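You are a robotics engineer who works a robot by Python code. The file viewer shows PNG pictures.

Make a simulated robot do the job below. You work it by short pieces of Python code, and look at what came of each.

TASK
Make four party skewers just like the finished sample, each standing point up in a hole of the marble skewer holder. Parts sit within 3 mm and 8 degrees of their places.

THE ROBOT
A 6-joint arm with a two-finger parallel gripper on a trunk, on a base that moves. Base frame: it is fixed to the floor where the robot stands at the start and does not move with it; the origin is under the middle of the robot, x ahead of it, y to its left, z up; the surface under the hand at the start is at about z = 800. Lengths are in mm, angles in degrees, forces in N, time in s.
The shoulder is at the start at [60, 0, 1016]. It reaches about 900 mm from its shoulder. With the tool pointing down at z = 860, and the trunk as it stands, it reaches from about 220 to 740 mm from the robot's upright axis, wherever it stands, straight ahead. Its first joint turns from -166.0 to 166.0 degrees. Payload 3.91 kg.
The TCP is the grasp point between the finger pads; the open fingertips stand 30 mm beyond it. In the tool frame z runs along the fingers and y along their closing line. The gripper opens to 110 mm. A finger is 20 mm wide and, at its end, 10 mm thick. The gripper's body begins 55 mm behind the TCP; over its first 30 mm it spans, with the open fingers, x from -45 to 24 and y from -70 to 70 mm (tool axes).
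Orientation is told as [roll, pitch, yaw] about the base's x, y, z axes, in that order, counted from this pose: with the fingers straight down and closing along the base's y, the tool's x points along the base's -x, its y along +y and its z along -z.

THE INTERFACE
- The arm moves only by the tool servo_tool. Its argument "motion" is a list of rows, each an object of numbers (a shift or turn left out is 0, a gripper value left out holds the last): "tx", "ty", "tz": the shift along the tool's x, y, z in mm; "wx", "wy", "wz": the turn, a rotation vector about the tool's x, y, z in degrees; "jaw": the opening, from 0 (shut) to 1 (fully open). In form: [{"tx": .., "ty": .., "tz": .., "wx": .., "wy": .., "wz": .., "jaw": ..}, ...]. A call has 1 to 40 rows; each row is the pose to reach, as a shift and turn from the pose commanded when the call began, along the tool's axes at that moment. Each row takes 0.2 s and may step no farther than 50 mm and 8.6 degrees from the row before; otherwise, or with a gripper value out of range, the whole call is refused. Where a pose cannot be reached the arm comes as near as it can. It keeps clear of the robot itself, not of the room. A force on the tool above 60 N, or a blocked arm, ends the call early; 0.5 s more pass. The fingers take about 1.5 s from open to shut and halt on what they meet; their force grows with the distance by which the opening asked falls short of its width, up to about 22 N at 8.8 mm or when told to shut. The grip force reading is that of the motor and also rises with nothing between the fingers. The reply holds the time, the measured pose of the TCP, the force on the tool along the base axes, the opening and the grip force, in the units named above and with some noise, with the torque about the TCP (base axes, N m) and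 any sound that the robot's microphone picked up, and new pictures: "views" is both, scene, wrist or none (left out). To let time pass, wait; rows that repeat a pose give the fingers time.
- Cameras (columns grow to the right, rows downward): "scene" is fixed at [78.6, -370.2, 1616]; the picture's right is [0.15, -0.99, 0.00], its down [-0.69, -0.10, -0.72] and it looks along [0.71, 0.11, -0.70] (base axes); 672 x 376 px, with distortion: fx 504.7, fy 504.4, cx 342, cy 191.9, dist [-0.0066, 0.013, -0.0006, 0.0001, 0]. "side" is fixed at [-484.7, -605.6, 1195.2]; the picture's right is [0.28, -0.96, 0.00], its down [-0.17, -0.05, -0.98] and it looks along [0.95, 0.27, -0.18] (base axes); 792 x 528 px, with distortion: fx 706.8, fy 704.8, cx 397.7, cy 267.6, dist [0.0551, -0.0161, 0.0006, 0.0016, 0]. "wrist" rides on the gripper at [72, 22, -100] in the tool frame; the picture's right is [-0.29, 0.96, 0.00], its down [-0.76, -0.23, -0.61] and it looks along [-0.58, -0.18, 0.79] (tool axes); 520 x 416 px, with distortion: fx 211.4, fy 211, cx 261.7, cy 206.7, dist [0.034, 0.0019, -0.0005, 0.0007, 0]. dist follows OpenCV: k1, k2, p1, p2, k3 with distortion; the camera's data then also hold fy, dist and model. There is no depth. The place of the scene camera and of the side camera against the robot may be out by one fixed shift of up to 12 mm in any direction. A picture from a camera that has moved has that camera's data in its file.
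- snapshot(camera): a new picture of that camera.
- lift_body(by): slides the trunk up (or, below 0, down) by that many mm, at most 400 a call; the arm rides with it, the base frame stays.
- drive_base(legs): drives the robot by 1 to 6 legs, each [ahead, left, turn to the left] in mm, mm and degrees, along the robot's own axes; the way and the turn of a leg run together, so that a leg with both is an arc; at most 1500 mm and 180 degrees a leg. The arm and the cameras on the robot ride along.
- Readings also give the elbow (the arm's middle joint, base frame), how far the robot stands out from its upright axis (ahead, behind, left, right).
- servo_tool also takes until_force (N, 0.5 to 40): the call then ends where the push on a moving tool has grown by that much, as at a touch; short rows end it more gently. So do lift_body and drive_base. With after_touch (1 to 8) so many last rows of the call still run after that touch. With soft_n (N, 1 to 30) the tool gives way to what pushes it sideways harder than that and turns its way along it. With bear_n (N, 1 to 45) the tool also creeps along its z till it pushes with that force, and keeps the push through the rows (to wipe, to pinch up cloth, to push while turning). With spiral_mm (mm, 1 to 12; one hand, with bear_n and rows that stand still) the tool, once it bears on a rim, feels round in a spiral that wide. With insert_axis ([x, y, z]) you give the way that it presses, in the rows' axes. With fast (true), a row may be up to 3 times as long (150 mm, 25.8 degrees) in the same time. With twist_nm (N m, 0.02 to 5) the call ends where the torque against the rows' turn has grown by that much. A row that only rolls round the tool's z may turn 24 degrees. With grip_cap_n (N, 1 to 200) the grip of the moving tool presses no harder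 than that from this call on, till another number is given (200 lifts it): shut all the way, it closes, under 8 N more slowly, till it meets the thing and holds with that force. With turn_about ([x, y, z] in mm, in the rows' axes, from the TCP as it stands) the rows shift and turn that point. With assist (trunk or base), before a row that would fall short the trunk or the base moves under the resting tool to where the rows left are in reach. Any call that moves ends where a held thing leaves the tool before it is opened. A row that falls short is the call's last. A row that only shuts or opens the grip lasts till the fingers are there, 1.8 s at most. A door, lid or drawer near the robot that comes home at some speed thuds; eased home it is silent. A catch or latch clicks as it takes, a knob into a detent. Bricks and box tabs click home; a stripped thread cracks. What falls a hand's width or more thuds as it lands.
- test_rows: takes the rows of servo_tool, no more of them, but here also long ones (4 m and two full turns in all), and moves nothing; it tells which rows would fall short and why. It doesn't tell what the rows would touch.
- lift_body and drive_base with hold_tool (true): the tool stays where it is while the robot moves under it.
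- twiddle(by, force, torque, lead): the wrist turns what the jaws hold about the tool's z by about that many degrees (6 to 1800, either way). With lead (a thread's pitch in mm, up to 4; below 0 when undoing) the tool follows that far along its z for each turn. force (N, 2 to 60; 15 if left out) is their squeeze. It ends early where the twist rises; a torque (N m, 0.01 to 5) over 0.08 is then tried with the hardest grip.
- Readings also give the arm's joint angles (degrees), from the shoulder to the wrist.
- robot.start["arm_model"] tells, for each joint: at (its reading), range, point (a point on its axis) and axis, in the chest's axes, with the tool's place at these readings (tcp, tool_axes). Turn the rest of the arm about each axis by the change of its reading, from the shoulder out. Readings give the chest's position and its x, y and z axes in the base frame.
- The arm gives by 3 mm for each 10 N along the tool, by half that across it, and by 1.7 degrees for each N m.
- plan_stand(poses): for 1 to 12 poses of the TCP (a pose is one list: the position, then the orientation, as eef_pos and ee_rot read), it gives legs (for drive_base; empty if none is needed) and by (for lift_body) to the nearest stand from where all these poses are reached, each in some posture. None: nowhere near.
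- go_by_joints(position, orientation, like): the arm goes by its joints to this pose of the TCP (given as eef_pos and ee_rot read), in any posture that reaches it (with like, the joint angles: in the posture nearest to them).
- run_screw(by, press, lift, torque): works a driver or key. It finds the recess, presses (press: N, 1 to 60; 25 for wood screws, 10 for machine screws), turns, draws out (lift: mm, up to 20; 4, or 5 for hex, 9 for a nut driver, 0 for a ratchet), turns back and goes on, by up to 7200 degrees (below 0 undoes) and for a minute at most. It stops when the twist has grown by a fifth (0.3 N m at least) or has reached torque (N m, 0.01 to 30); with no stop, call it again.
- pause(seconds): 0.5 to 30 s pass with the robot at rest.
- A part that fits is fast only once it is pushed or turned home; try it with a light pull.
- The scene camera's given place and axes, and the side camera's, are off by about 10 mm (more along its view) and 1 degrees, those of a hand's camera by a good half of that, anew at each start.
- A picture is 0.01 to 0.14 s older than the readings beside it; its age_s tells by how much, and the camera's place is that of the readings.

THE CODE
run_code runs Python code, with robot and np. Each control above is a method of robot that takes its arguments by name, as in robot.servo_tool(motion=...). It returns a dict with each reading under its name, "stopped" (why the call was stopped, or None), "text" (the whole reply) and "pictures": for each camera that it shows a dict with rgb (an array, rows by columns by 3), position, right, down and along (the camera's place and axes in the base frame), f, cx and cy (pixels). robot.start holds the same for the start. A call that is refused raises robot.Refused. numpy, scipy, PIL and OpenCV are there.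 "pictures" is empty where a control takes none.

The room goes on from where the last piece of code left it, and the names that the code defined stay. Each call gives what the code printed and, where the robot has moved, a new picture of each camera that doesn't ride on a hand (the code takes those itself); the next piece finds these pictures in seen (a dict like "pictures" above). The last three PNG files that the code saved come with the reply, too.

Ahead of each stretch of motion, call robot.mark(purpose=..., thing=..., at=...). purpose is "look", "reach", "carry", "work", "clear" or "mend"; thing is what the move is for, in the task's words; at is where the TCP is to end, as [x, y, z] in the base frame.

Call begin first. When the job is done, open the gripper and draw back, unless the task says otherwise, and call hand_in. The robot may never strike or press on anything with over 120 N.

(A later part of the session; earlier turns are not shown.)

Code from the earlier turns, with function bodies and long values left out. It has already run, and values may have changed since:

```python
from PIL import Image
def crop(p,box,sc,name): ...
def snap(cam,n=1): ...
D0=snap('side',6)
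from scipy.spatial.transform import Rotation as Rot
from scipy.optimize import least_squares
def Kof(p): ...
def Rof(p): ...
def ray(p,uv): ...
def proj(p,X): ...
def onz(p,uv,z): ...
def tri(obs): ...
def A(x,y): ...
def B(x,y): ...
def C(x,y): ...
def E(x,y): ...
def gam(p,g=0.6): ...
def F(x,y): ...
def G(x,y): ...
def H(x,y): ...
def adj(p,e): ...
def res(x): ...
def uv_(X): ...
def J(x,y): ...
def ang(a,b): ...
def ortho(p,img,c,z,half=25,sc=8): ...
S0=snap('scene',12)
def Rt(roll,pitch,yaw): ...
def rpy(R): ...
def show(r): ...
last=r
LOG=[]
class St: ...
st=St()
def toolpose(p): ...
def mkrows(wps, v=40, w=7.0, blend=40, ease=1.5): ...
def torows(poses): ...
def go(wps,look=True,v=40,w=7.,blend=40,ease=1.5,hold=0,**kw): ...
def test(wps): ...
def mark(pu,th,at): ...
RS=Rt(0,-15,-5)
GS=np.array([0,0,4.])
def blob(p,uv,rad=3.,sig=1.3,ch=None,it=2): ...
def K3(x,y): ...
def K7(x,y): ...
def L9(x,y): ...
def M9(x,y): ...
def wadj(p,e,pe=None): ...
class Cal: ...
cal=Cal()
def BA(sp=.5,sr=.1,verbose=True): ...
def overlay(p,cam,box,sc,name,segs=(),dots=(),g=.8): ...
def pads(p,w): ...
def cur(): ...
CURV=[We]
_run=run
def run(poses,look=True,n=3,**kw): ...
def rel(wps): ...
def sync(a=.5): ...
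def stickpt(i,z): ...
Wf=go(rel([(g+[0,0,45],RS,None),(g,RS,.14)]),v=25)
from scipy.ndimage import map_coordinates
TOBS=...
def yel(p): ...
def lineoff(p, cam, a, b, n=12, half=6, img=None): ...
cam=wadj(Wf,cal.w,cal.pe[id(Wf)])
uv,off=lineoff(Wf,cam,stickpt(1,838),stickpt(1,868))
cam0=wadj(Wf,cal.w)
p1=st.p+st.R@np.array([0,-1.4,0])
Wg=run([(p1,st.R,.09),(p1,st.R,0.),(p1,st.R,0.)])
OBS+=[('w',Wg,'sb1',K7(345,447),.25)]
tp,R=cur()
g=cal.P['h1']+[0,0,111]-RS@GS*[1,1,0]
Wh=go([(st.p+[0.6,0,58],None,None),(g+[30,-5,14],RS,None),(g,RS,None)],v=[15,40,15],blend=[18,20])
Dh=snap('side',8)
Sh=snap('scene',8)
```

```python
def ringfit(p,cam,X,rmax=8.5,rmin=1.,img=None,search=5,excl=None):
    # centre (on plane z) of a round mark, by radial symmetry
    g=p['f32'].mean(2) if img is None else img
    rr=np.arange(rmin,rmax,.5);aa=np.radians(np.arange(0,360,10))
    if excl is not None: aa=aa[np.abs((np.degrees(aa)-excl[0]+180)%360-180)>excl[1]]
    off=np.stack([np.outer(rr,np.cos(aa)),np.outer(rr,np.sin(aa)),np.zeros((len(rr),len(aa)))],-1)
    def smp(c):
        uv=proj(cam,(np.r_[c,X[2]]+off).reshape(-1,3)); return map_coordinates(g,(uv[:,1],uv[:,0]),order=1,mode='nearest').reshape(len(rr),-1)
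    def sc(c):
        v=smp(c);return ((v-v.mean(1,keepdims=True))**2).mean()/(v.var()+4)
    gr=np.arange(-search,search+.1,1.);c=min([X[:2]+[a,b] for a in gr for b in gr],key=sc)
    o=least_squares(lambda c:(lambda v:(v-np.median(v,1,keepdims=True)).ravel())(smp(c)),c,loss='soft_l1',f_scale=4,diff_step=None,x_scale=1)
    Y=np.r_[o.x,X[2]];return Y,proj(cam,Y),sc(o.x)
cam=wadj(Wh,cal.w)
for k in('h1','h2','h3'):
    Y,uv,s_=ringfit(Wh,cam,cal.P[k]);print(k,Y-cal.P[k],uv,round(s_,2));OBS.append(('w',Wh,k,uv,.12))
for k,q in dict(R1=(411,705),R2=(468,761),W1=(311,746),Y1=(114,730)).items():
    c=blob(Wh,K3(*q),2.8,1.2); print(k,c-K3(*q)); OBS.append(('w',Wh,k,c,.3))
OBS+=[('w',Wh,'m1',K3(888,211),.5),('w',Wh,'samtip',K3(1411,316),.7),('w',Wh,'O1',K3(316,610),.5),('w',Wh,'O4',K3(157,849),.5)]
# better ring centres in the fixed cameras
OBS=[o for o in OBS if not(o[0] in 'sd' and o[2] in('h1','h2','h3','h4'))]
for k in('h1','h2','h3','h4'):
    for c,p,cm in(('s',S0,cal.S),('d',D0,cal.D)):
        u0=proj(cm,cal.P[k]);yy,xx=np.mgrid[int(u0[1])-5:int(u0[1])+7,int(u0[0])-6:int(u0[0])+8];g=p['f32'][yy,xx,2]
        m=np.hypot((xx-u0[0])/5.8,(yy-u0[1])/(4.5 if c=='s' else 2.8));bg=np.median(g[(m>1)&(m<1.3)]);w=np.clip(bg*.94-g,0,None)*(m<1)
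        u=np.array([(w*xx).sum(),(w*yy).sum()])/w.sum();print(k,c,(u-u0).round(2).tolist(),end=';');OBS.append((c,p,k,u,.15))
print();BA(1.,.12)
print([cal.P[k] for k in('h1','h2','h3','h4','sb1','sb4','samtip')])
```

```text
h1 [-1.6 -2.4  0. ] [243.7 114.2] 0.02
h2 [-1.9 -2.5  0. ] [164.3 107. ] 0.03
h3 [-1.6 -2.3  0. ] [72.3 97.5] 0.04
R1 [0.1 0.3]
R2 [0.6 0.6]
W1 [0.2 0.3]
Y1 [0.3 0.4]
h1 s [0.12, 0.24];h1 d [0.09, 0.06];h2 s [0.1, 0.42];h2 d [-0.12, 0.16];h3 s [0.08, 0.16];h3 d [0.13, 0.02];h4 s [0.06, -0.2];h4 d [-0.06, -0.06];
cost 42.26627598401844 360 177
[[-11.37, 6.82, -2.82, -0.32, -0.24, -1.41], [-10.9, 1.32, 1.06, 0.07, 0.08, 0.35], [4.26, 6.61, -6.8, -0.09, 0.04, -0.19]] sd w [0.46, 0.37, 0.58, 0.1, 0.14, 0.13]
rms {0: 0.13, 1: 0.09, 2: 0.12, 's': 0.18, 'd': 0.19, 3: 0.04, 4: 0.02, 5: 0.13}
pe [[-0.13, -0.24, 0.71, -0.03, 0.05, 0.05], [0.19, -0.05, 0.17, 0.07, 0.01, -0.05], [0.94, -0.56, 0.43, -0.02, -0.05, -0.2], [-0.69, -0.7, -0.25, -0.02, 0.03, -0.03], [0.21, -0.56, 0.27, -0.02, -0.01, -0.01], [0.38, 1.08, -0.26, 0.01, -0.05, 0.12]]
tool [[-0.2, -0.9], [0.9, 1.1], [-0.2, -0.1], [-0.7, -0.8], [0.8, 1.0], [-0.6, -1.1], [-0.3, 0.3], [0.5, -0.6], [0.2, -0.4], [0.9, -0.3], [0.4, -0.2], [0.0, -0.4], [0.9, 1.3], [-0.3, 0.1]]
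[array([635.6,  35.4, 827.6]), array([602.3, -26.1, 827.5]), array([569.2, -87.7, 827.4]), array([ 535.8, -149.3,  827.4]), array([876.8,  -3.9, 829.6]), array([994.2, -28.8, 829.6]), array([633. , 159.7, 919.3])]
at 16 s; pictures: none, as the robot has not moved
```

```python
def lpts(p,cam,a,b,n=10,half=5):
    # centre pixels of a stick against a light ground: dark in blue
    return lineoff(p,cam,a,b,n,half,img=-p['f32'][...,2])
def endpix(p,uv,ext=12):
    # where the stick ends beyond uv[-1]
    c=uv.mean(0);d=np.linalg.svd(uv-c)[2][0];d*=np.sign(d@(uv[-1]-uv[0]));nr=np.array([-d[1],d[0]]);e=c+d*((uv[-1]-c)@d)
    s=np.arange(-2,ext,.1);g=p['f32'][...,2];f=lambda k:map_coordinates(g,(e[1]+s*d[1]+k*nr[1],e[0]+s*d[0]+k*nr[0]),order=1)
    con=(f(4)+f(-4))/2-(f(0)+f(.4)+f(-.4))/3;c0=con[:20].mean();i=np.argmax(con<c0*.5);return e+d*s[i]
def fitline(obs,ends,X0,sl0=(0,0),pri=None):
    def res(q):
        X=q[:3];d=np.array([q[3],q[4],1.]);r=[]
        for cam,uv,sg in obs:
            rs=ray(cam,uv);n=np.cross(X-cam['position'],d);n/=np.linalg.norm(n);r.append(rs@n*cam['f']/sg)
        for cam,uv,sg in ends: r.append((proj(cam,X)-uv)/sg)
        if pri is not None: r.append(pri(q))
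        return np.concatenate(r)
    o=least_squares(res,np.r_[X0,sl0],loss='soft_l1');return o.x,o.fun
def heldstick(Wp,cam,Dp,verbose=True):
    tp,R=toolpose(Wp);G=tp+R@GS;b=G*[1,1,0]+[0,0,tp[2]-91]
    obs=[];ends=[]
    for p,cm,za,zb in((Wp,cam,52,8),(Dp,cal.D,52,7)):
        uv,off=lpts(p,cm,b+[0,0,za],b+[0,0,zb],10,7 if p is Wp else 5);obs.append((cm,uv,.3));e=endpix(p,uv);ends.append((cm,e,.6 if p is Wp else .3))
        if verbose: print(off,e)
    q,f=fitline(obs,ends,b)
    if verbose: print('end',q[:3],'slope deg',np.degrees(q[3:]),'res',np.abs(f[:-4]).max().round(1),f[-4:],'tool',R.T@(q[:3]-tp))
    return q
cam=wadj(Wh,cal.w,cal.pe[id(Wh)]);q=heldstick(Wh,cam,Dh);print(cal.P['h1']-q[:3])
overlay(Sh,cal.S,(150,220,200,275),14,'a.png',[(q[:3],q[:3]+50*np.r_[q[3:],1])],[cal.P['h1']]);
```

```text
[1.1 1.  1.  1.  0.9 1.  0.9 0.8 0.9 0.9] [247.3 126.5]
[1.3 1.3 1.4 1.4 1.4 1.4 1.3 1.3 1.3 1.3] [238.6 328.3]
end [637.   37.6 848.4] slope deg [ 0.3 -0. ] res 0.3 [-0.   0.7 -0.2  0.4] tool [24.1  1.4 85.9]
[ -1.4  -2.2 -20.8]
at 16 s; pictures: a.png
```

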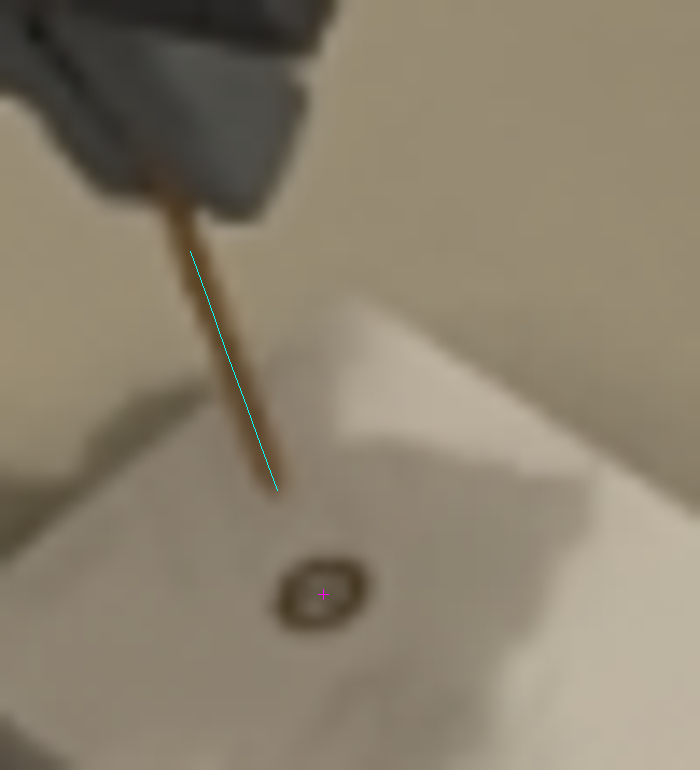

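```python
d=cal.P['h1']-q[:3]; p0=st.p.copy()
Wi=go([(p0+[d[0],d[1],-11],None,None),(p0+[d[0],d[1],d[2]-23.5],None,None)],v=4.5,blend=3,ease=1,until_force=3)
print(p0-cur()[0])
Di=snap('side',4)
crop(gam(Wi,.8),(200,80,300,200),8,'a.png'); crop(gam(Di,.7),(200,240,290,360),8,'b.png')
```

```text
t 18.2 cmd [634.5  34.3 893.7] [ -0. -15.  -5.] cam-> [635.8  32.7 915.2] [  0.1 -14.7  -5.1] eef [636.7, 35.2, 916.3] F [0.6, 0.8, 2.4] w 3.2 22.4 ["joints allow a turn about the tool's z of: [150.0, -190.0]", "stopped in row 8: the force on the tool changed by as much as was asked; the commanded pose now lies on the row's line, as far along as the tool got"]
[ 0.1  3.9 22.8]
at 18 s; pictures: scene, side, a.png, b.png
```

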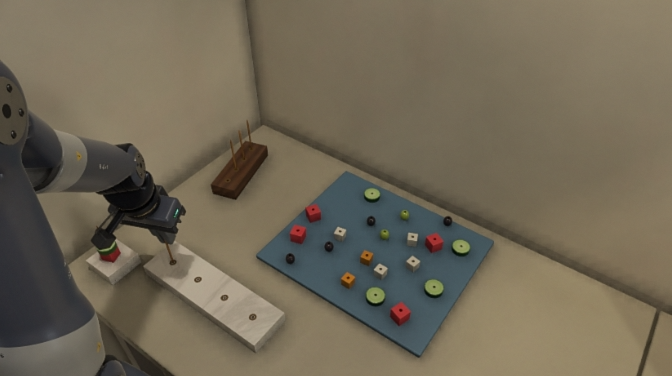

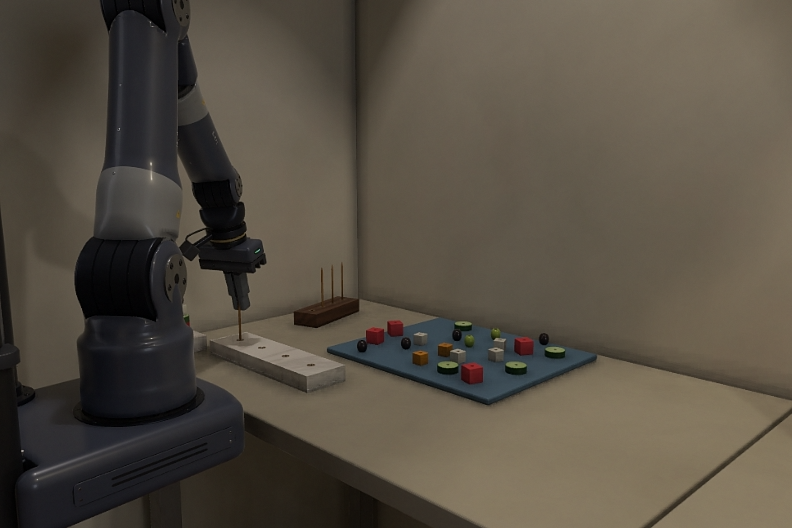

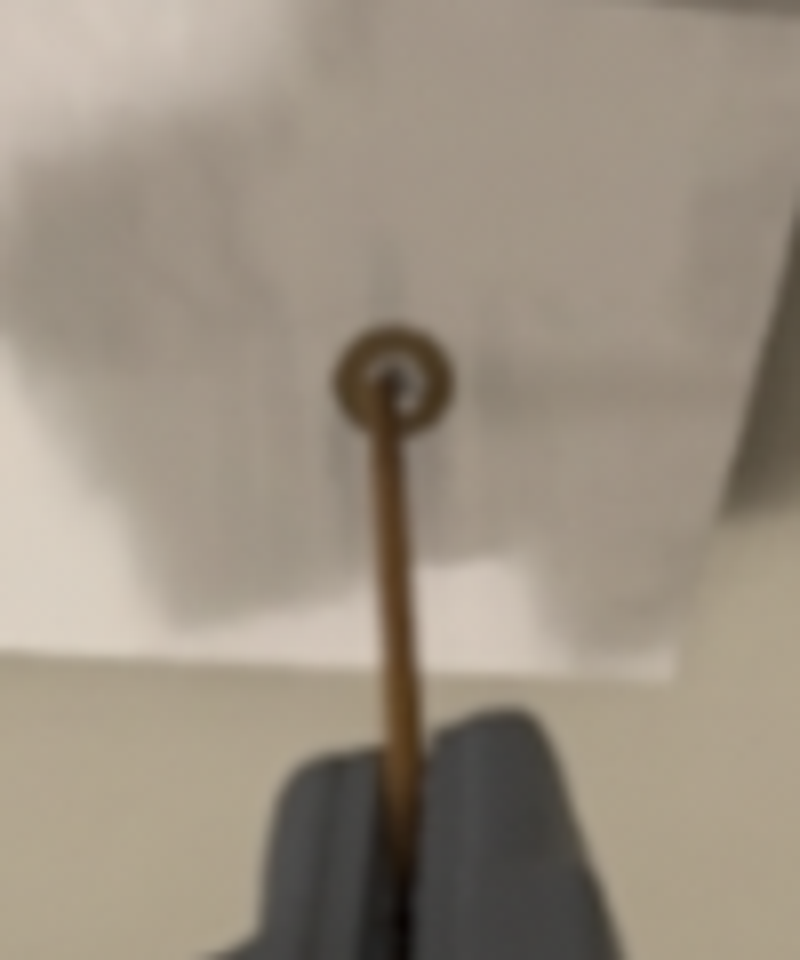

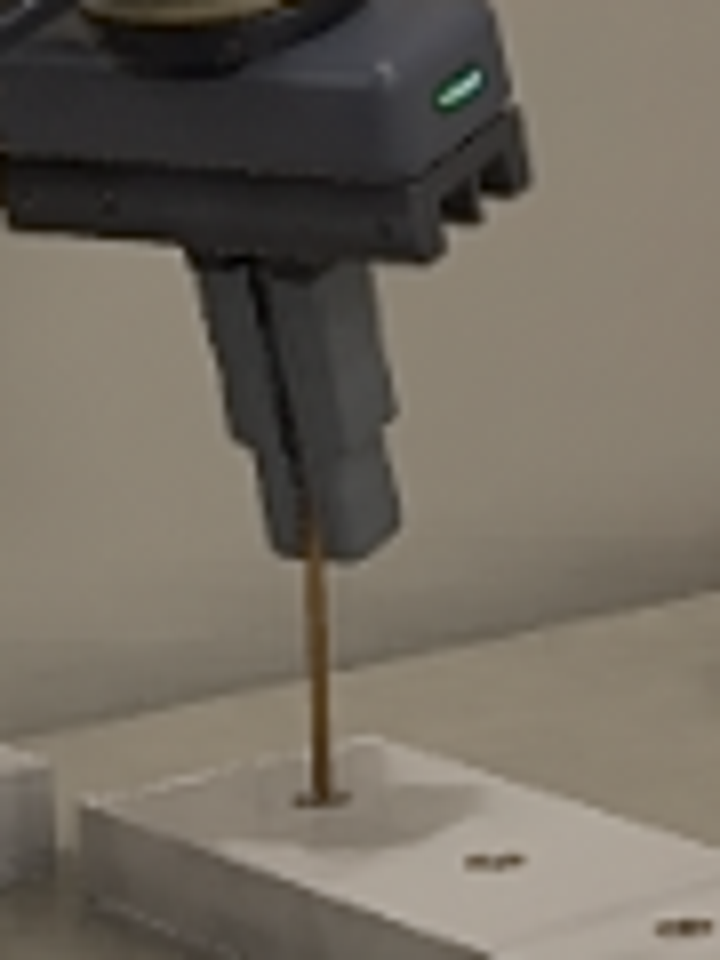

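```python
def locate(p,marks,sp=1.5,sr=.12,verbose=True):
    # marks: (name,uv,sigma) -> camera with its pose mended
    def res(e):
        c=wadj(p,cal.w,e);return np.concatenate([e[:3]/sp,e[3:]/sr]+[(proj(c,cal.P[k])-uv)/sg for k,uv,sg in marks])
    o=least_squares(res,np.zeros(6),loss='soft_l1',f_scale=2)
    if verbose: print('locate',o.x.round(2).tolist(),'res',o.fun[6:].round(1).tolist())
    return wadj(p,cal.w,o.x)
def inview(p,cam,X,m=10):
    u=proj(cam,X);return m<u[0]<520-m and m<u[1]<215+(400-u[0])*.2
def ringmarks(p,occ=(),skip=()):
    cam=wadj(p,cal.w);out=[]
    for k in('h1','h2','h3','h4'):
        if k in skip or not inview(p,cam,cal.P[k],14): continue
        d=cal.P[k]-cam['position'];ex=(np.degrees(np.arctan2(d[1],d[0])),40) if k in occ else None
        Y,uv,s_=ringfit(p,cam,cal.P[k],rmin=4.5 if k in occ else 1.,excl=ex,search=4)
        if s_<.2: out.append((k,uv,.15))
    return out
def incam(cam,X): return Rof(cam)@(X-cam['position'])
def outcam(cam,x): return cam['position']+Rof(cam).T@x
endc=incam(cam,q[:3])
mk=ringmarks(Wi,occ=('h1',));print(mk);ci=locate(Wi,mk);print(outcam(ci,endc)-cal.P['h1'])
b=outcam(ci,endc)
for p,cm in((Wi,ci),(Di,cal.D)): print(lpts(p,cm,b+[0,0,52],b+[0,0,14])[1])
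```

```text
[('h1', array([248.9, 127.6]), 0.15), ('h2', array([164.4, 120.8]), 0.15), ('h3', array([ 65.8, 112. ]), 0.15)]
locate [0.74, 1.32, 0.89, -0.01, -0.01, 0.02] res [-0.1, -0.1, 0.3, 0.1, -0.2, 0.0]
[-0.9 -1.1 -0.5]
[ 0.1 -0.   0.1 -0.  -0.   0.1  0.1  0.1  0.1  0.2]
[-0.1 -0.1 -0.1 -0.1 -0.1 -0.1 -0.1 -0.   0.   0.1]
at 18 s; pictures: none, as the robot has not moved
```

```python
st.R=LOG[-1][4].copy(); st.p=np.r_[LOG[-1][3][:2],cur()[0][2]]
def run(poses,look=True,n=3,**kw):
    p00=st.p.copy();dz=(st.p-cur()[0])[2]
    p=_run(poses,look,n,**kw); CURV[0]=p
    if last['stopped'] and 'row\'s line' in last['text']:
        import re
        i=int(re.search(r'stopped in row (\d+)',last['text']).group(1))-1
        st.R=poses[i][1].copy(); st.p=np.r_[poses[i][0][:2],cur()[0][2]+dz*.5]; st.jaw=poses[i][2]
    return p
p0=st.p.copy(); z0=cur()[0]
ps=[(p0+[.6,.8,-.3],st.R,0.)]+[(p0+[.6,.8,-z],st.R,0.) for z in(2.5,6,10,14,17.5,20,22,23.5)]
Wi=run(ps,until_force=4)
ci=locate(Wi,ringmarks(Wi,occ=('h1',)));print(outcam(ci,endc)-cal.P['h1'])
crop(gam(Wi,.8),(200,80,300,200),8,'a.png')
```

```text
t 19.3 cmd [635.1  35.1 891.7] [ -0. -15.  -5.] cam-> [636.6  34.4 916.2] [  0.1 -14.9  -5. ] eef [637.0, 35.6, 915.9] F [-0.6, -0.2, -0.2] w 3.2 22.5 ["joints allow a turn about the tool's z of: [150.0, -190.0]", "stopped in row 3: the force on the tool changed by as much as was asked; the commanded pose now lies on the row's line, as far along as the tool got"]
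locate [0.34, 0.11, -0.55, -0.03, 0.02, 0.04] res [-0.3, -0.2, 0.5, 0.0, -0.2, 0.2]
[-0.4 -0.6 -1. ]
at 19 s; pictures: scene, side, a.png
```

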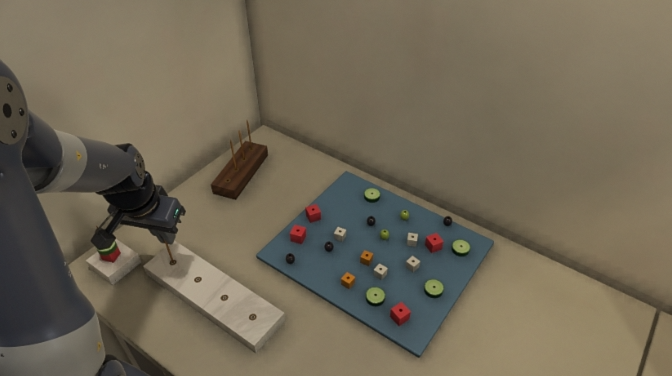

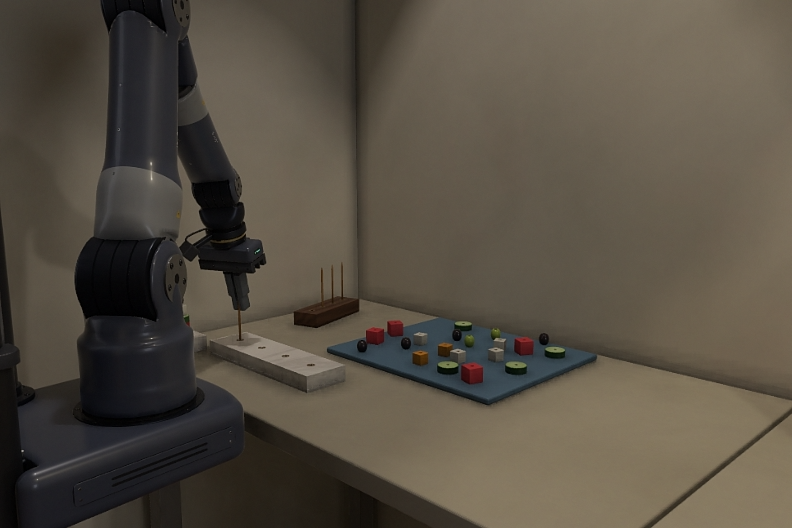

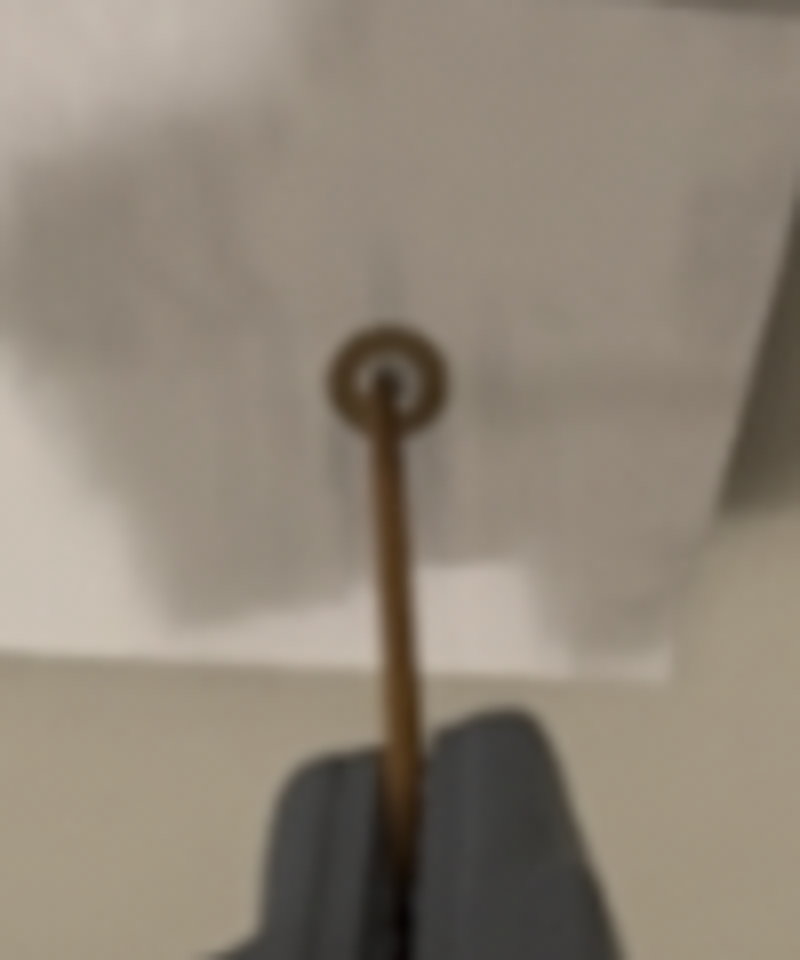

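```python
Di=snap('side',10);Si=snap('scene',10)
b=outcam(ci,endc);obs=[]
for p,cm in((Wi,ci),(Di,cal.D),(Si,cal.S)):
    uv,off=lpts(p,cm,b+[0,0,50],b+[0,0,16],12);print(off.round(2).tolist());obs.append((cm,uv,.2))
for oo in(obs[:2],obs):
    qq,f=fitline(oo,[],b,pri=lambda q:[(q[2]-b[2])*10]);print((qq[:3]-cal.P['h1']).round(2).tolist(),np.degrees(qq[3:]).round(2).tolist())
for o in OBS:
    if o[2]=='h1' and o[0]!='w': print(o[0],(proj(cal.S if o[0]=='s' else cal.D,cal.P['h1'])-o[3]).round(2).tolist())
print(last['text'])
crop(gam(Di,.7),(228,320,252,348),30,'a.png');crop(gam(Si,.7),(160,245,186,272),30,'b.png');crop(gam(Wh,.8),(150,95,180,120),30,'c.png')
```

```text
[0.0, -0.02, 0.01, 0.0, -0.04, -0.06, 0.07, 0.11, 0.08, 0.06, 0.08, 0.11]
[0.1, 0.08, 0.06, 0.06, 0.08, -0.0, -0.06, -0.09, -0.08, -0.06, -0.03, 0.02]
[-0.06, -0.03, 0.0, 0.03, 0.04, 0.05, 0.05, 0.04, 0.06, 0.1, 0.17, 0.21]
[0.05, -0.66, -0.96] [-0.76, 0.1]
[-0.38, -0.5, -0.96] [-0.1, -0.14]
s [0.05, 0.01]
d [0.0, 0.0]
time_s: 19.3
eef_pos: [637.0, 35.6, 915.9]
ee_rot: [0.0, -14.8, -5.2]
ft_force: [-0.6, -0.2, -0.2]
ft_torque: [-0.01, 0.04, -0.01]
gripper_width: 3.2
grip_force: 22.5
joint angles: [-34.3, 19.2, 0.0, 114.8, -7.0, 31.7, 20.6]
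elbow: [364.4, 2.2, 1367.5]
joints allow a turn about the tool's z of: [150.0, -190.0]
trunk travel left (down, up): [-456.0, 134.0]
robot x, y, heading: [220.1, 10.0, -24.3]
stands out: [400.0, 296.0, 296.0, 296.0]
chest position: [222.0, 10.8, 1015.0]
chest axes: [[0.9107, -0.413, -0.0003], [0.413, 0.9107, -0.0008], [0.0006, 0.0006, 1.0]]
stops so far: 1
stopped in row 3: the force on the tool changed by as much as was asked; the commanded pose now lies on the row's line, as far along as the tool got
at 19 s; pictures: a.png, b.png, c.png
```

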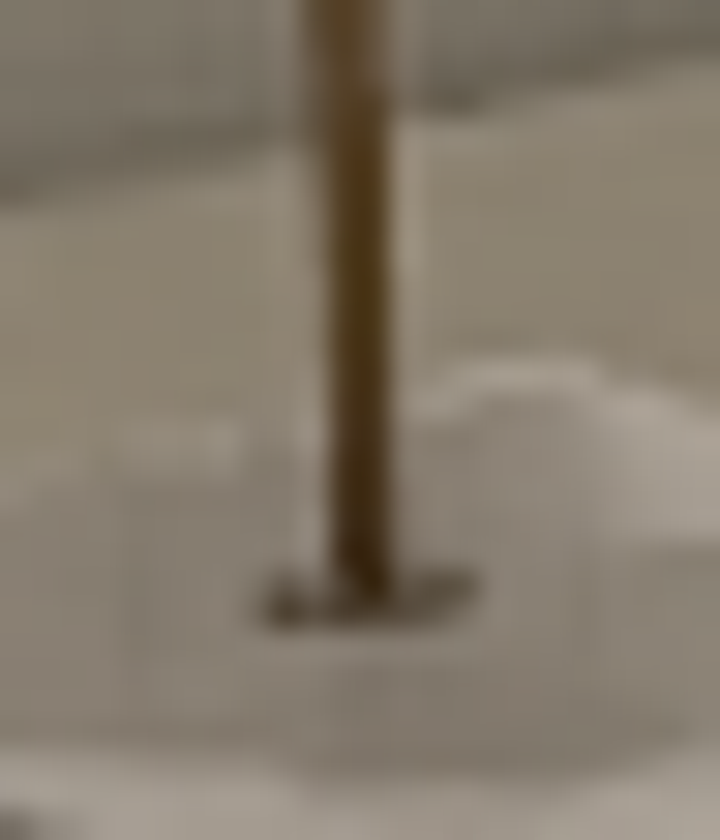

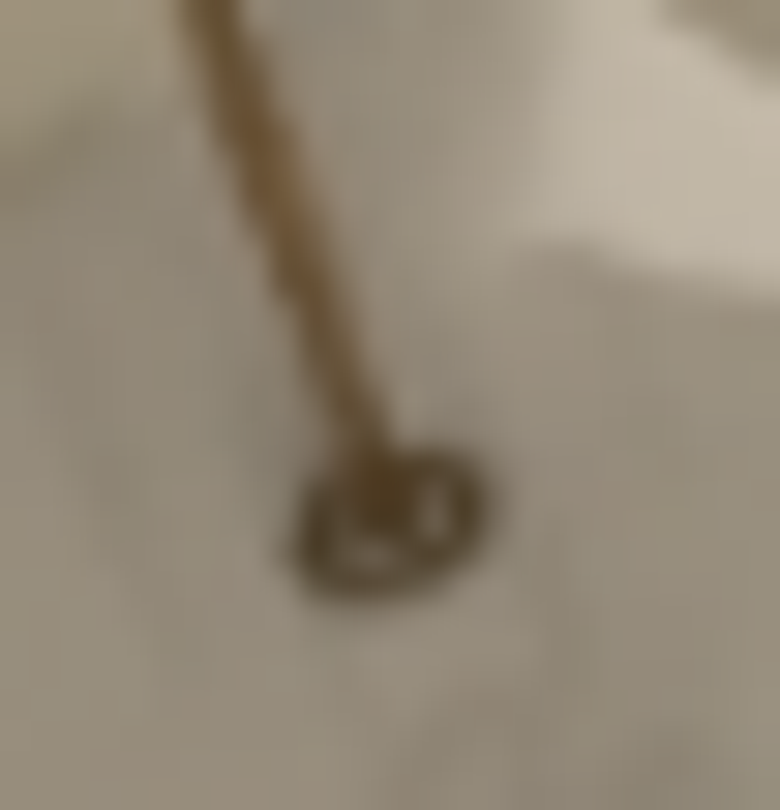

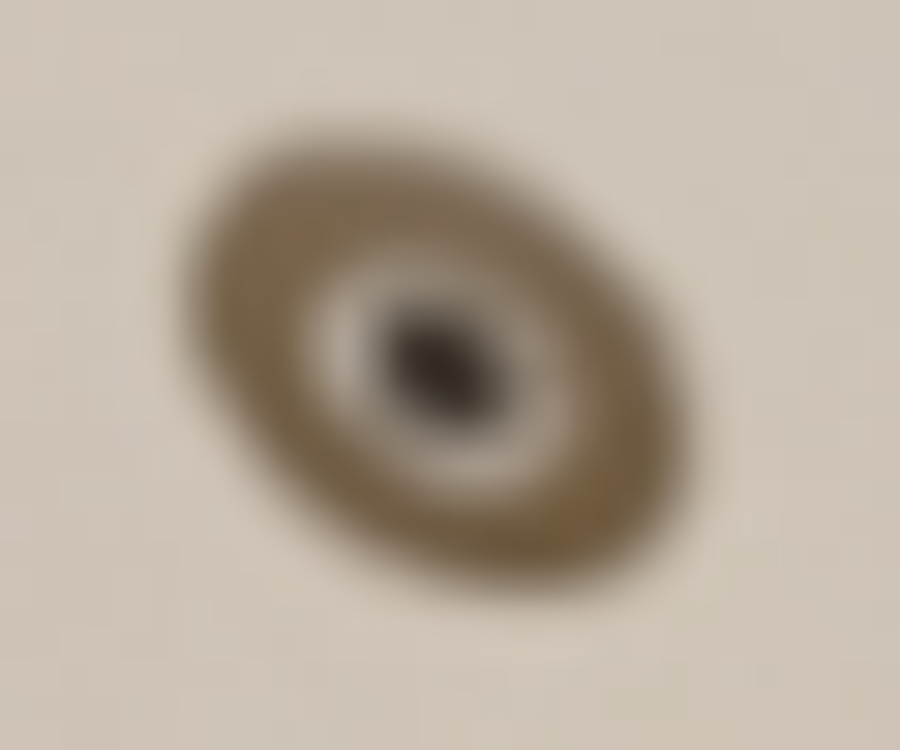

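```python
p0=st.p.copy()
ps=[(p0+[.4,.55,.3],st.R,0.)]+[(p0+[.4,.55,-z],st.R,0.) for z in(1,3,6,10,14,17.5,20,22,23.5)]
Wi=run(ps,until_force=4)
ci=locate(Wi,ringmarks(Wi,occ=('h1',)));print(outcam(ci,endc)-cal.P['h1'])
crop(gam(Wi,.8),(200,80,300,200),8,'a.png')
```

```text
t 21.9 cmd [635.5  35.7 892.7] [ -0. -15.  -5.] cam-> [638.5  34.8 894.2] [ -0.1 -14.7  -5.1] eef [636.3, 36.8, 894.3] F [-1.6, -2.2, 1.6] w 3.2 21.8 ["joints allow a turn about the tool's z of: [150.0, -190.0]", "stopped in row 10: the force on the tool changed by as much as was asked; the commanded pose now lies on the row's line, as far along as the tool got"]
locate [-0.38, 0.76, -0.39, -0.08, 0.06, 0.1] res [-0.2, -0.8, 0.5, 0.4, -0.2, 0.2]
[  0.4   0.2 -22.8]
at 22 s; pictures: scene, side, a.png
```

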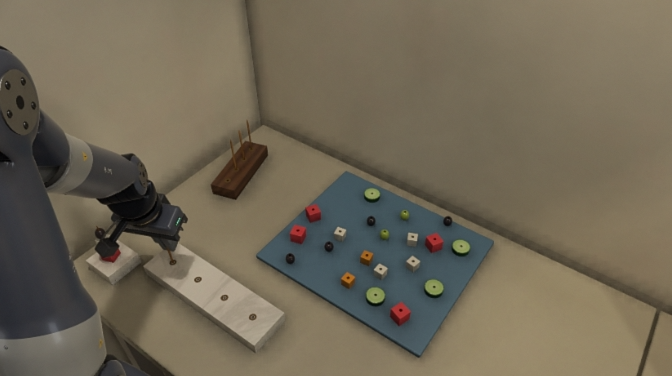

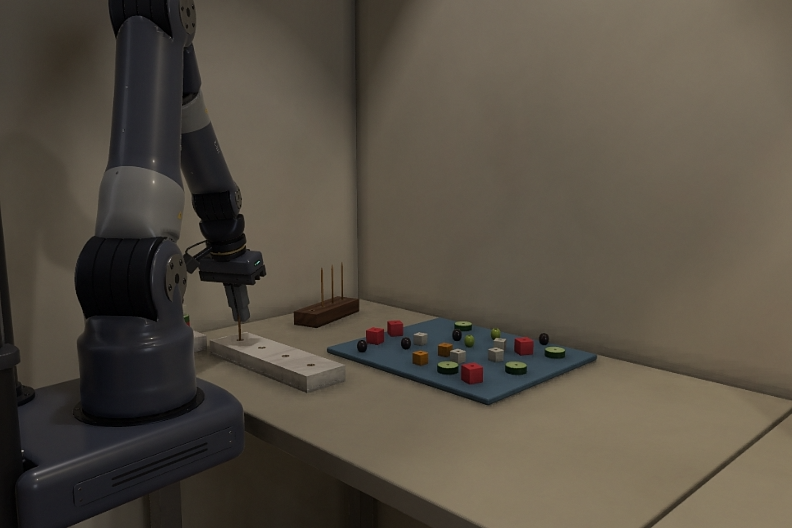

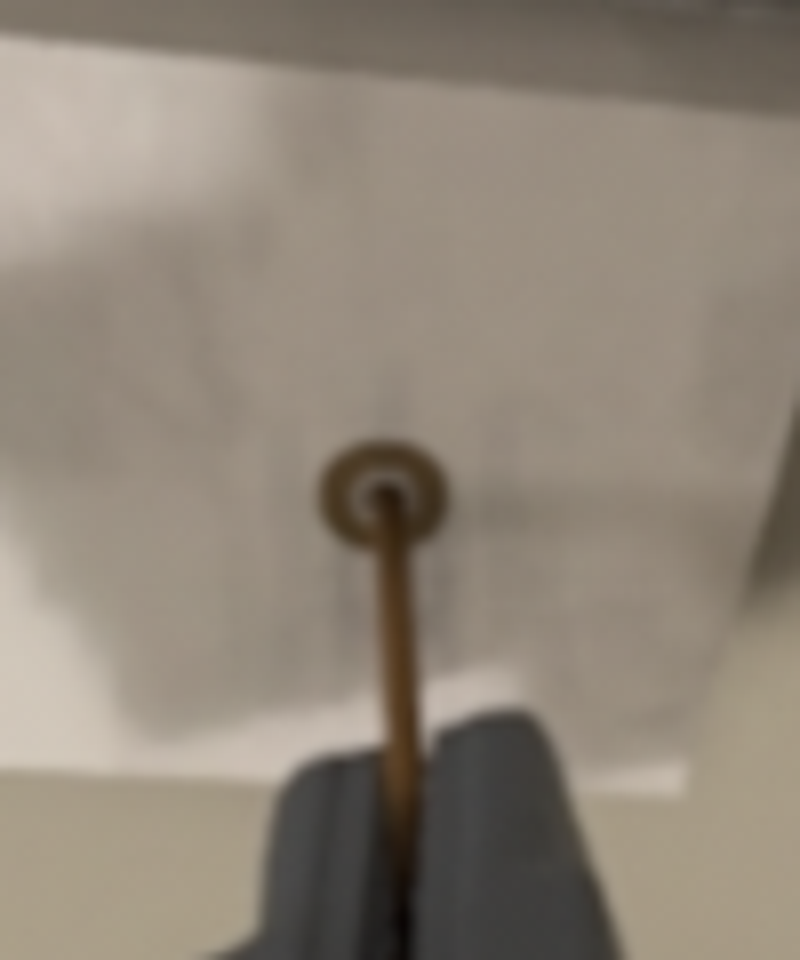

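```python
XS=Rot.from_euler('z',-5,degrees=True).apply([1,0,0])
def release_stick(nxt):
    p0=st.p.copy()
    mark('clear','skewer stick',p0+XS*30+[0,0,15])
    run([(p0,st.R,.18)],look=False)
def reach_stick(i):
    p0=st.p.copy();g=stickpt(i,891)-RS@GS
    mark('reach','skewer stick',g)
    return go([(p0+XS*45+[0,0,22],None,None),(g-XS*55+[0,0,18],RS,None),(g,RS,None)],v=[20,42,20],blend=[20,25])
def stick_y(W,i):
    cam0=wadj(W,cal.w);tp,R=toolpose(W)
    Y,uvr,s_=ringfit(W,cam0,cal.P['sb%d'%i],rmin=4.5,img=yel(W)*600,excl=(-20,45),search=3)
    d=Y-cal.P['sb%d'%i]
    zs=np.linspace(842,866,10);uv,off=lineoff(W,cam0,stickpt(i,zs[0])+d,stickpt(i,zs[-1])+d,10,5);o=[]
    for q_,z in zip(uv,zs):
        r_=ray(cam0,q_);X=cam0['position']+r_*(stickpt(i,z)[0]+d[0]-cam0['position'][0])/r_[0];o.append(R.T@(X-tp))
    o=np.array(o);print('ring',d,round(s_,2),'y',o[:,1],'G',R.T@(stickpt(i,891)+d-tp));return np.median(o[:,1]),d
release_stick(2)
W=reach_stick(2)
y,d=stick_y(W,2)
overlay(W,wadj(W,cal.w),(200,80,340,240),6,'a.png',pads(W,W['width']+1.6),[cal.P[k] for k in('sb1','sb2','st2')])
Dj=snap('side',8);overlay(Dj,cal.D,(215,275,275,355),10,'b.png',[(cal.P['h1'],cal.P['h1']+[0,0,91])],g=.7);
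```

```text
t 22.4 cmd [635.5  35.7 894.2] [ -0. -15.  -5.] cam-> [638.8  35.5 894.3] [ -0.1 -15.1  -5.1] eef [637.5, 37.5, 892.9] F [-1.1, 1.0, 0.6] w 20.1 0.0 ['mean force: [-0.28, -0.54, 0.25]', "joints allow a turn about the tool's z of: [150.0, -190.0]"]
t 26.1 cmd [916.3 -12.2 894.9] [ -0. -15.  -5.] cam-> [918.  -14.2 896. ] [ -0.1 -15.   -5. ] eef [918.1, -12.6, 896.6] F [-0.3, -0.6, 0.6] w 20.1 0.0 ["joints allow a turn about the tool's z of: [160.0, -180.0]"]
ring [-0.4  0.1  0. ] 0.11 y [1.4 1.4 1.5 1.5 1.4 1.3 1.4 1.4 1.4 1.3] G [2.5 2.  4.5]
at 26 s; pictures: scene, side, a.png, b.png
```

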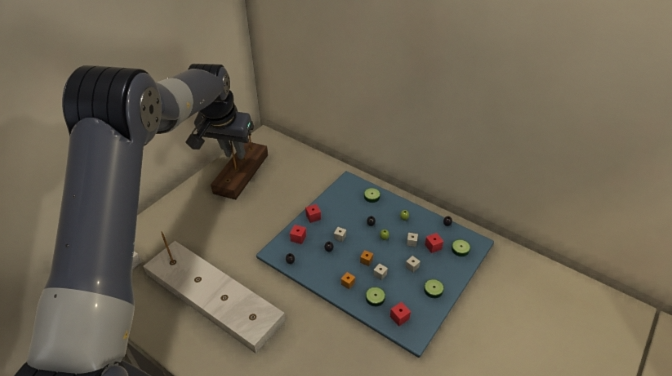

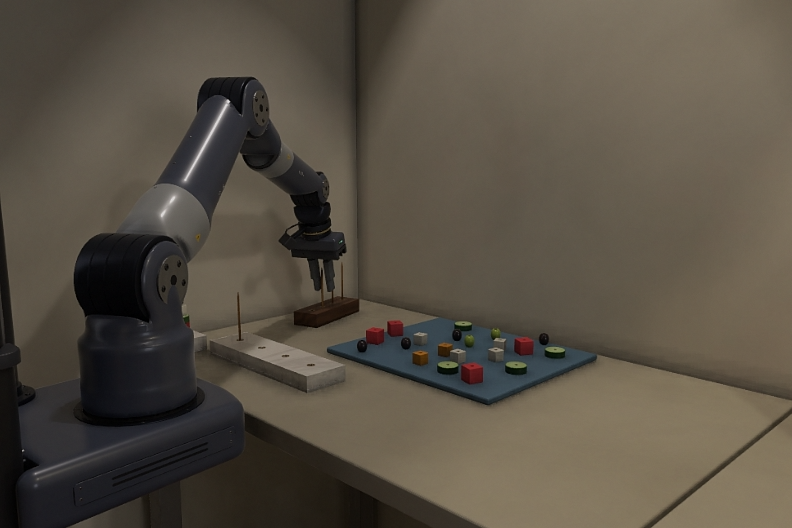

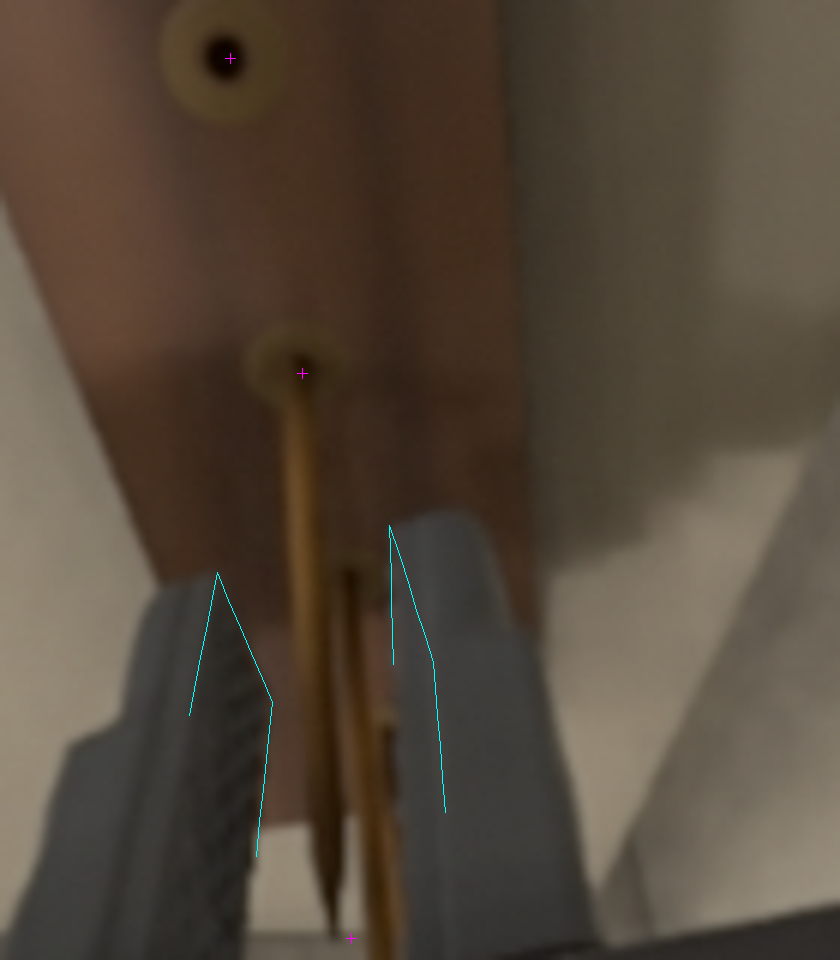

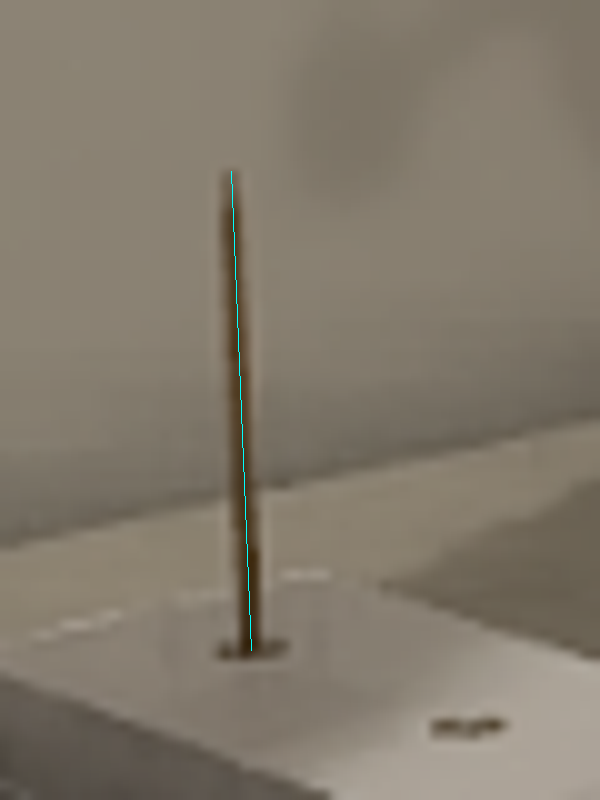

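```python
def grip_stick(W,i,y,d):
    tp,R=toolpose(W);G=R.T@(stickpt(i,891)+d-tp)-GS
    p1=st.p+st.R@np.array([G[0],y,G[2]])
    return run([(p1,st.R,.11),(p1,st.R,0.)])
def carry_stick(h):
    sync(.3)
    g=cal.P[h]+[0,0,89.5+14]-RS@GS*[1,1,0]
    mark('carry','skewer stick',g-[0,0,36])
    return go([(st.p+[0.6,0,62],None,None),(g+[0,0,26],RS,None),(g,RS,None)],v=[15,40,12],blend=[18,13],hold=1)
def measure_stick(W,h,occ,zh=(14,50),useend=True):
    global endc
    cam=locate(W,ringmarks(W,occ=occ));Dp=snap('side',8);Sp=snap('scene',8)
    tp,R=toolpose(W);b=outcam(cam,endc);obs=[];ends=[]
    for p,cm in((Wp_,c_) for Wp_,c_ in((W,cam),(Dp,cal.D),(Sp,cal.S))):
        uv,off=lpts(p,cm,b+[0,0,zh[1]],b+[0,0,zh[0]],12);print(off.round(1).tolist());obs.append((cm,uv,.2))
        if useend and p is not Sp: ends.append((cm,endpix(p,uv,16),.6 if p is W else .3))
    q,f=fitline(obs,ends,b,pri=lambda q:np.r_[(q[2]-b[2])/(3 if useend else .3),q[3:]/.02])
    print('end-hole',(q[:3]-cal.P[h]).round(2).tolist(),'slope',np.degrees(q[3:]).round(2).tolist(),'res',np.abs(f[:36]).max().round(1),f[36:])
    ims=[overlay(p,cm,tuple(int(v) for v in np.r_[proj(cm,cal.P[h])-[20,k],proj(cm,cal.P[h])+[20,60-k]].round()),10,None,[(q[:3],q[:3]+50*np.r_[q[3:],1])],[cal.P[h]]) for p,cm,k in((W,cam,12),(Dp,cal.D,48),(Sp,cal.S,48))]
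    Image.fromarray(np.hstack([np.array(i)[:590,:390] for i in ims])).save('a.png')
    if useend: endc=incam(cam,q[:3])
    return q
grip_stick(W,2,y,d)
W=carry_stick('h2')
q=measure_stick(W,'h2',('h1',),(8,50))
```

```text
t 26.8 cmd [914.1 -10.6 893.7] [ -0. -15.  -5.] cam-> [915.5 -10.8 895.3] [ -0.2 -14.9  -5. ] eef [916.5, -10.2, 894.2] F [0.9, 0.2, -0.6] w 3.1 22.6 ["joints allow a turn about the tool's z of: [160.0, -180.0]"]
t 30.9 cmd [601.3 -26.  931. ] [ -0. -15.  -5.] cam-> [600.8 -25.1 931.3] [ -0.  -15.1  -5. ] eef [599.8, -23.6, 930.6] F [0.3, -0.4, 0.3] w 2.9 21.6 ["joints allow a turn about the tool's z of: [160.0, -170.0]"]
locate [-0.05, -0.03, -0.15, -0.09, 0.05, -0.06] res [-0.8, 0.6, 0.7, -1.1, 0.7, -0.1, -0.6, 0.4]
[0.6, 0.6, 0.6, 0.5, 0.6, 0.5, 0.5, 0.5, 0.6, 0.6, 0.5, 0.5]
[-0.3, -0.3, -0.3, -0.2, -0.2, -0.1, -0.2, -0.2, -0.2, -0.2, -0.2, -0.3]
[0.0, 0.1, 0.1, 0.1, -0.0, -0.0, -0.0, -0.1, -0.1, -0.0, -0.0, -0.1]
end-hole [-2.48, 0.88, 14.1] slope [-0.04, 0.04] res 1.1 [ 0.   1.  -0.3  0.4 -0.2 -0.   0. ]
at 31 s; pictures: scene, side, a.png
```

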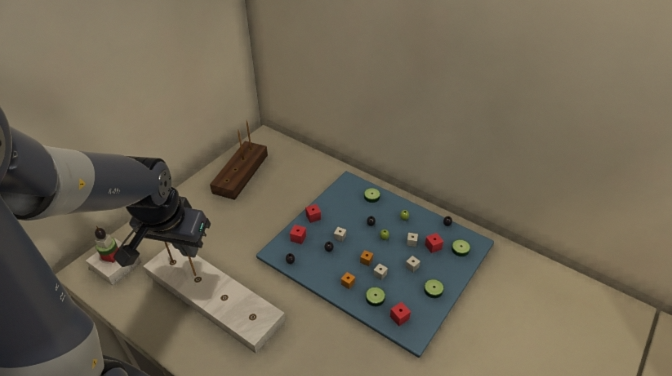

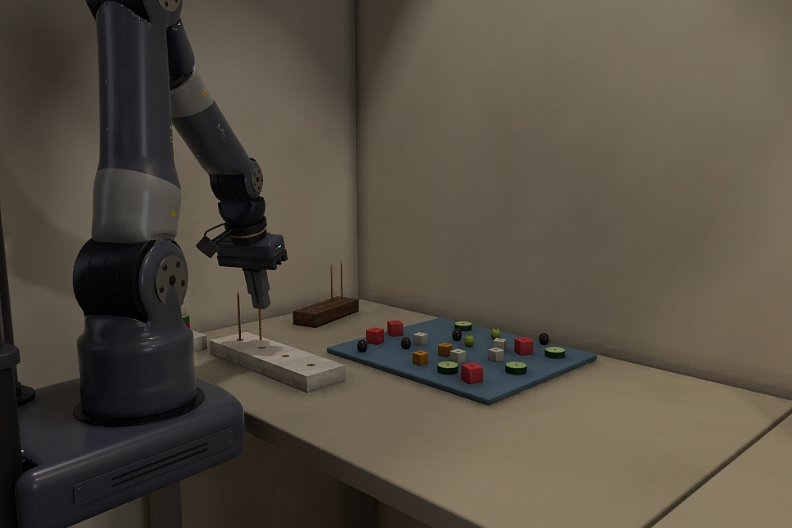

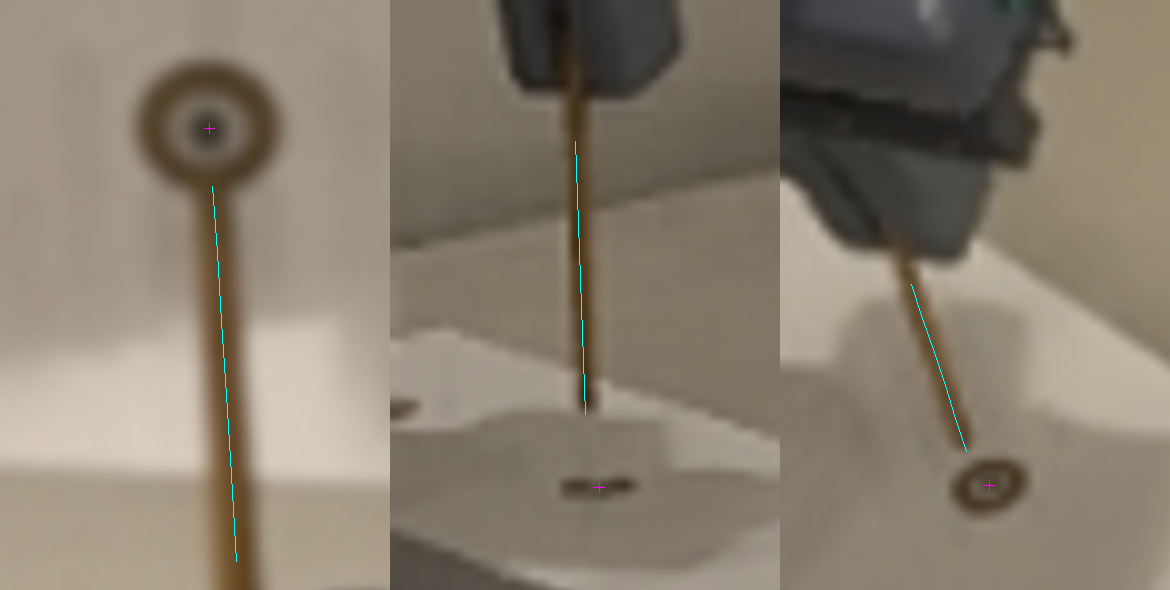

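```python
def insert_stick(q,h,occ):
    d=cal.P[h]-q[:3];p0=st.p.copy()
    W=run([(p0+[d[0]*.7,d[1]*.7,-3],st.R,0.),(p0+[d[0],d[1],-8],st.R,0.),(p0+[d[0],d[1],d[2]+2.5],st.R,0.)])
    q=measure_stick(W,h,occ+(h,),(14,50),False)
    return q
def push_stick(q,h,occ):
    d=cal.P[h]-q[:3];p0=st.p.copy()
    zs=[-.3]+[d[2]-z for z in(-.8,1.5,5,9.5,14,18,21,23,24.2)]
    W=run([(p0+[d[0],d[1],z],st.R,0.) for z in zs],until_force=4)
    cam=locate(W,ringmarks(W,occ=occ+(h,)));e=outcam(cam,endc)-cal.P[h];print('end',e);return W,e
q=insert_stick(q,'h2',('h1',))
if np.hypot(*(q[:2]-cal.P['h2'][:2]))<1.8: W,e=push_stick(q,'h2',('h1',))
```

```text
t 31.9 cmd [603.8 -26.8 919.4] [ -0. -15.  -5.] cam-> [604.1 -27.5 919.7] [ -0.3 -14.9  -5.1] eef [605.3, -26.1, 919.3] F [-0.2, -0.1, -0.1] w 2.9 21.6 ["joints allow a turn about the tool's z of: [160.0, -170.0]"]
locate [1.5, 0.76, -0.31, 0.07, -0.05, 0.0] res [0.4, 1.2, -0.7, -1.9, 0.4, 0.3, 0.0, 0.1]
[0.1, 0.1, -0.0, 0.0, 0.1, 0.0, 0.1, 0.1, 0.1, 0.1, 0.1, 0.0]
[-0.1, -0.0, -0.0, -0.0, -0.0, -0.0, -0.0, -0.0, -0.0, -0.0, -0.2, -0.2]
[-0.1, 0.0, 0.0, -0.0, -0.1, -0.1, -0.1, -0.1, -0.1, -0.1, -0.1, -0.0]
end-hole [2.88, -0.59, 2.39] slope [-0.28, 0.09] res 0.7 [ 0.  -0.2  0.1]
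at 32 s; pictures: scene, side, a.png
```

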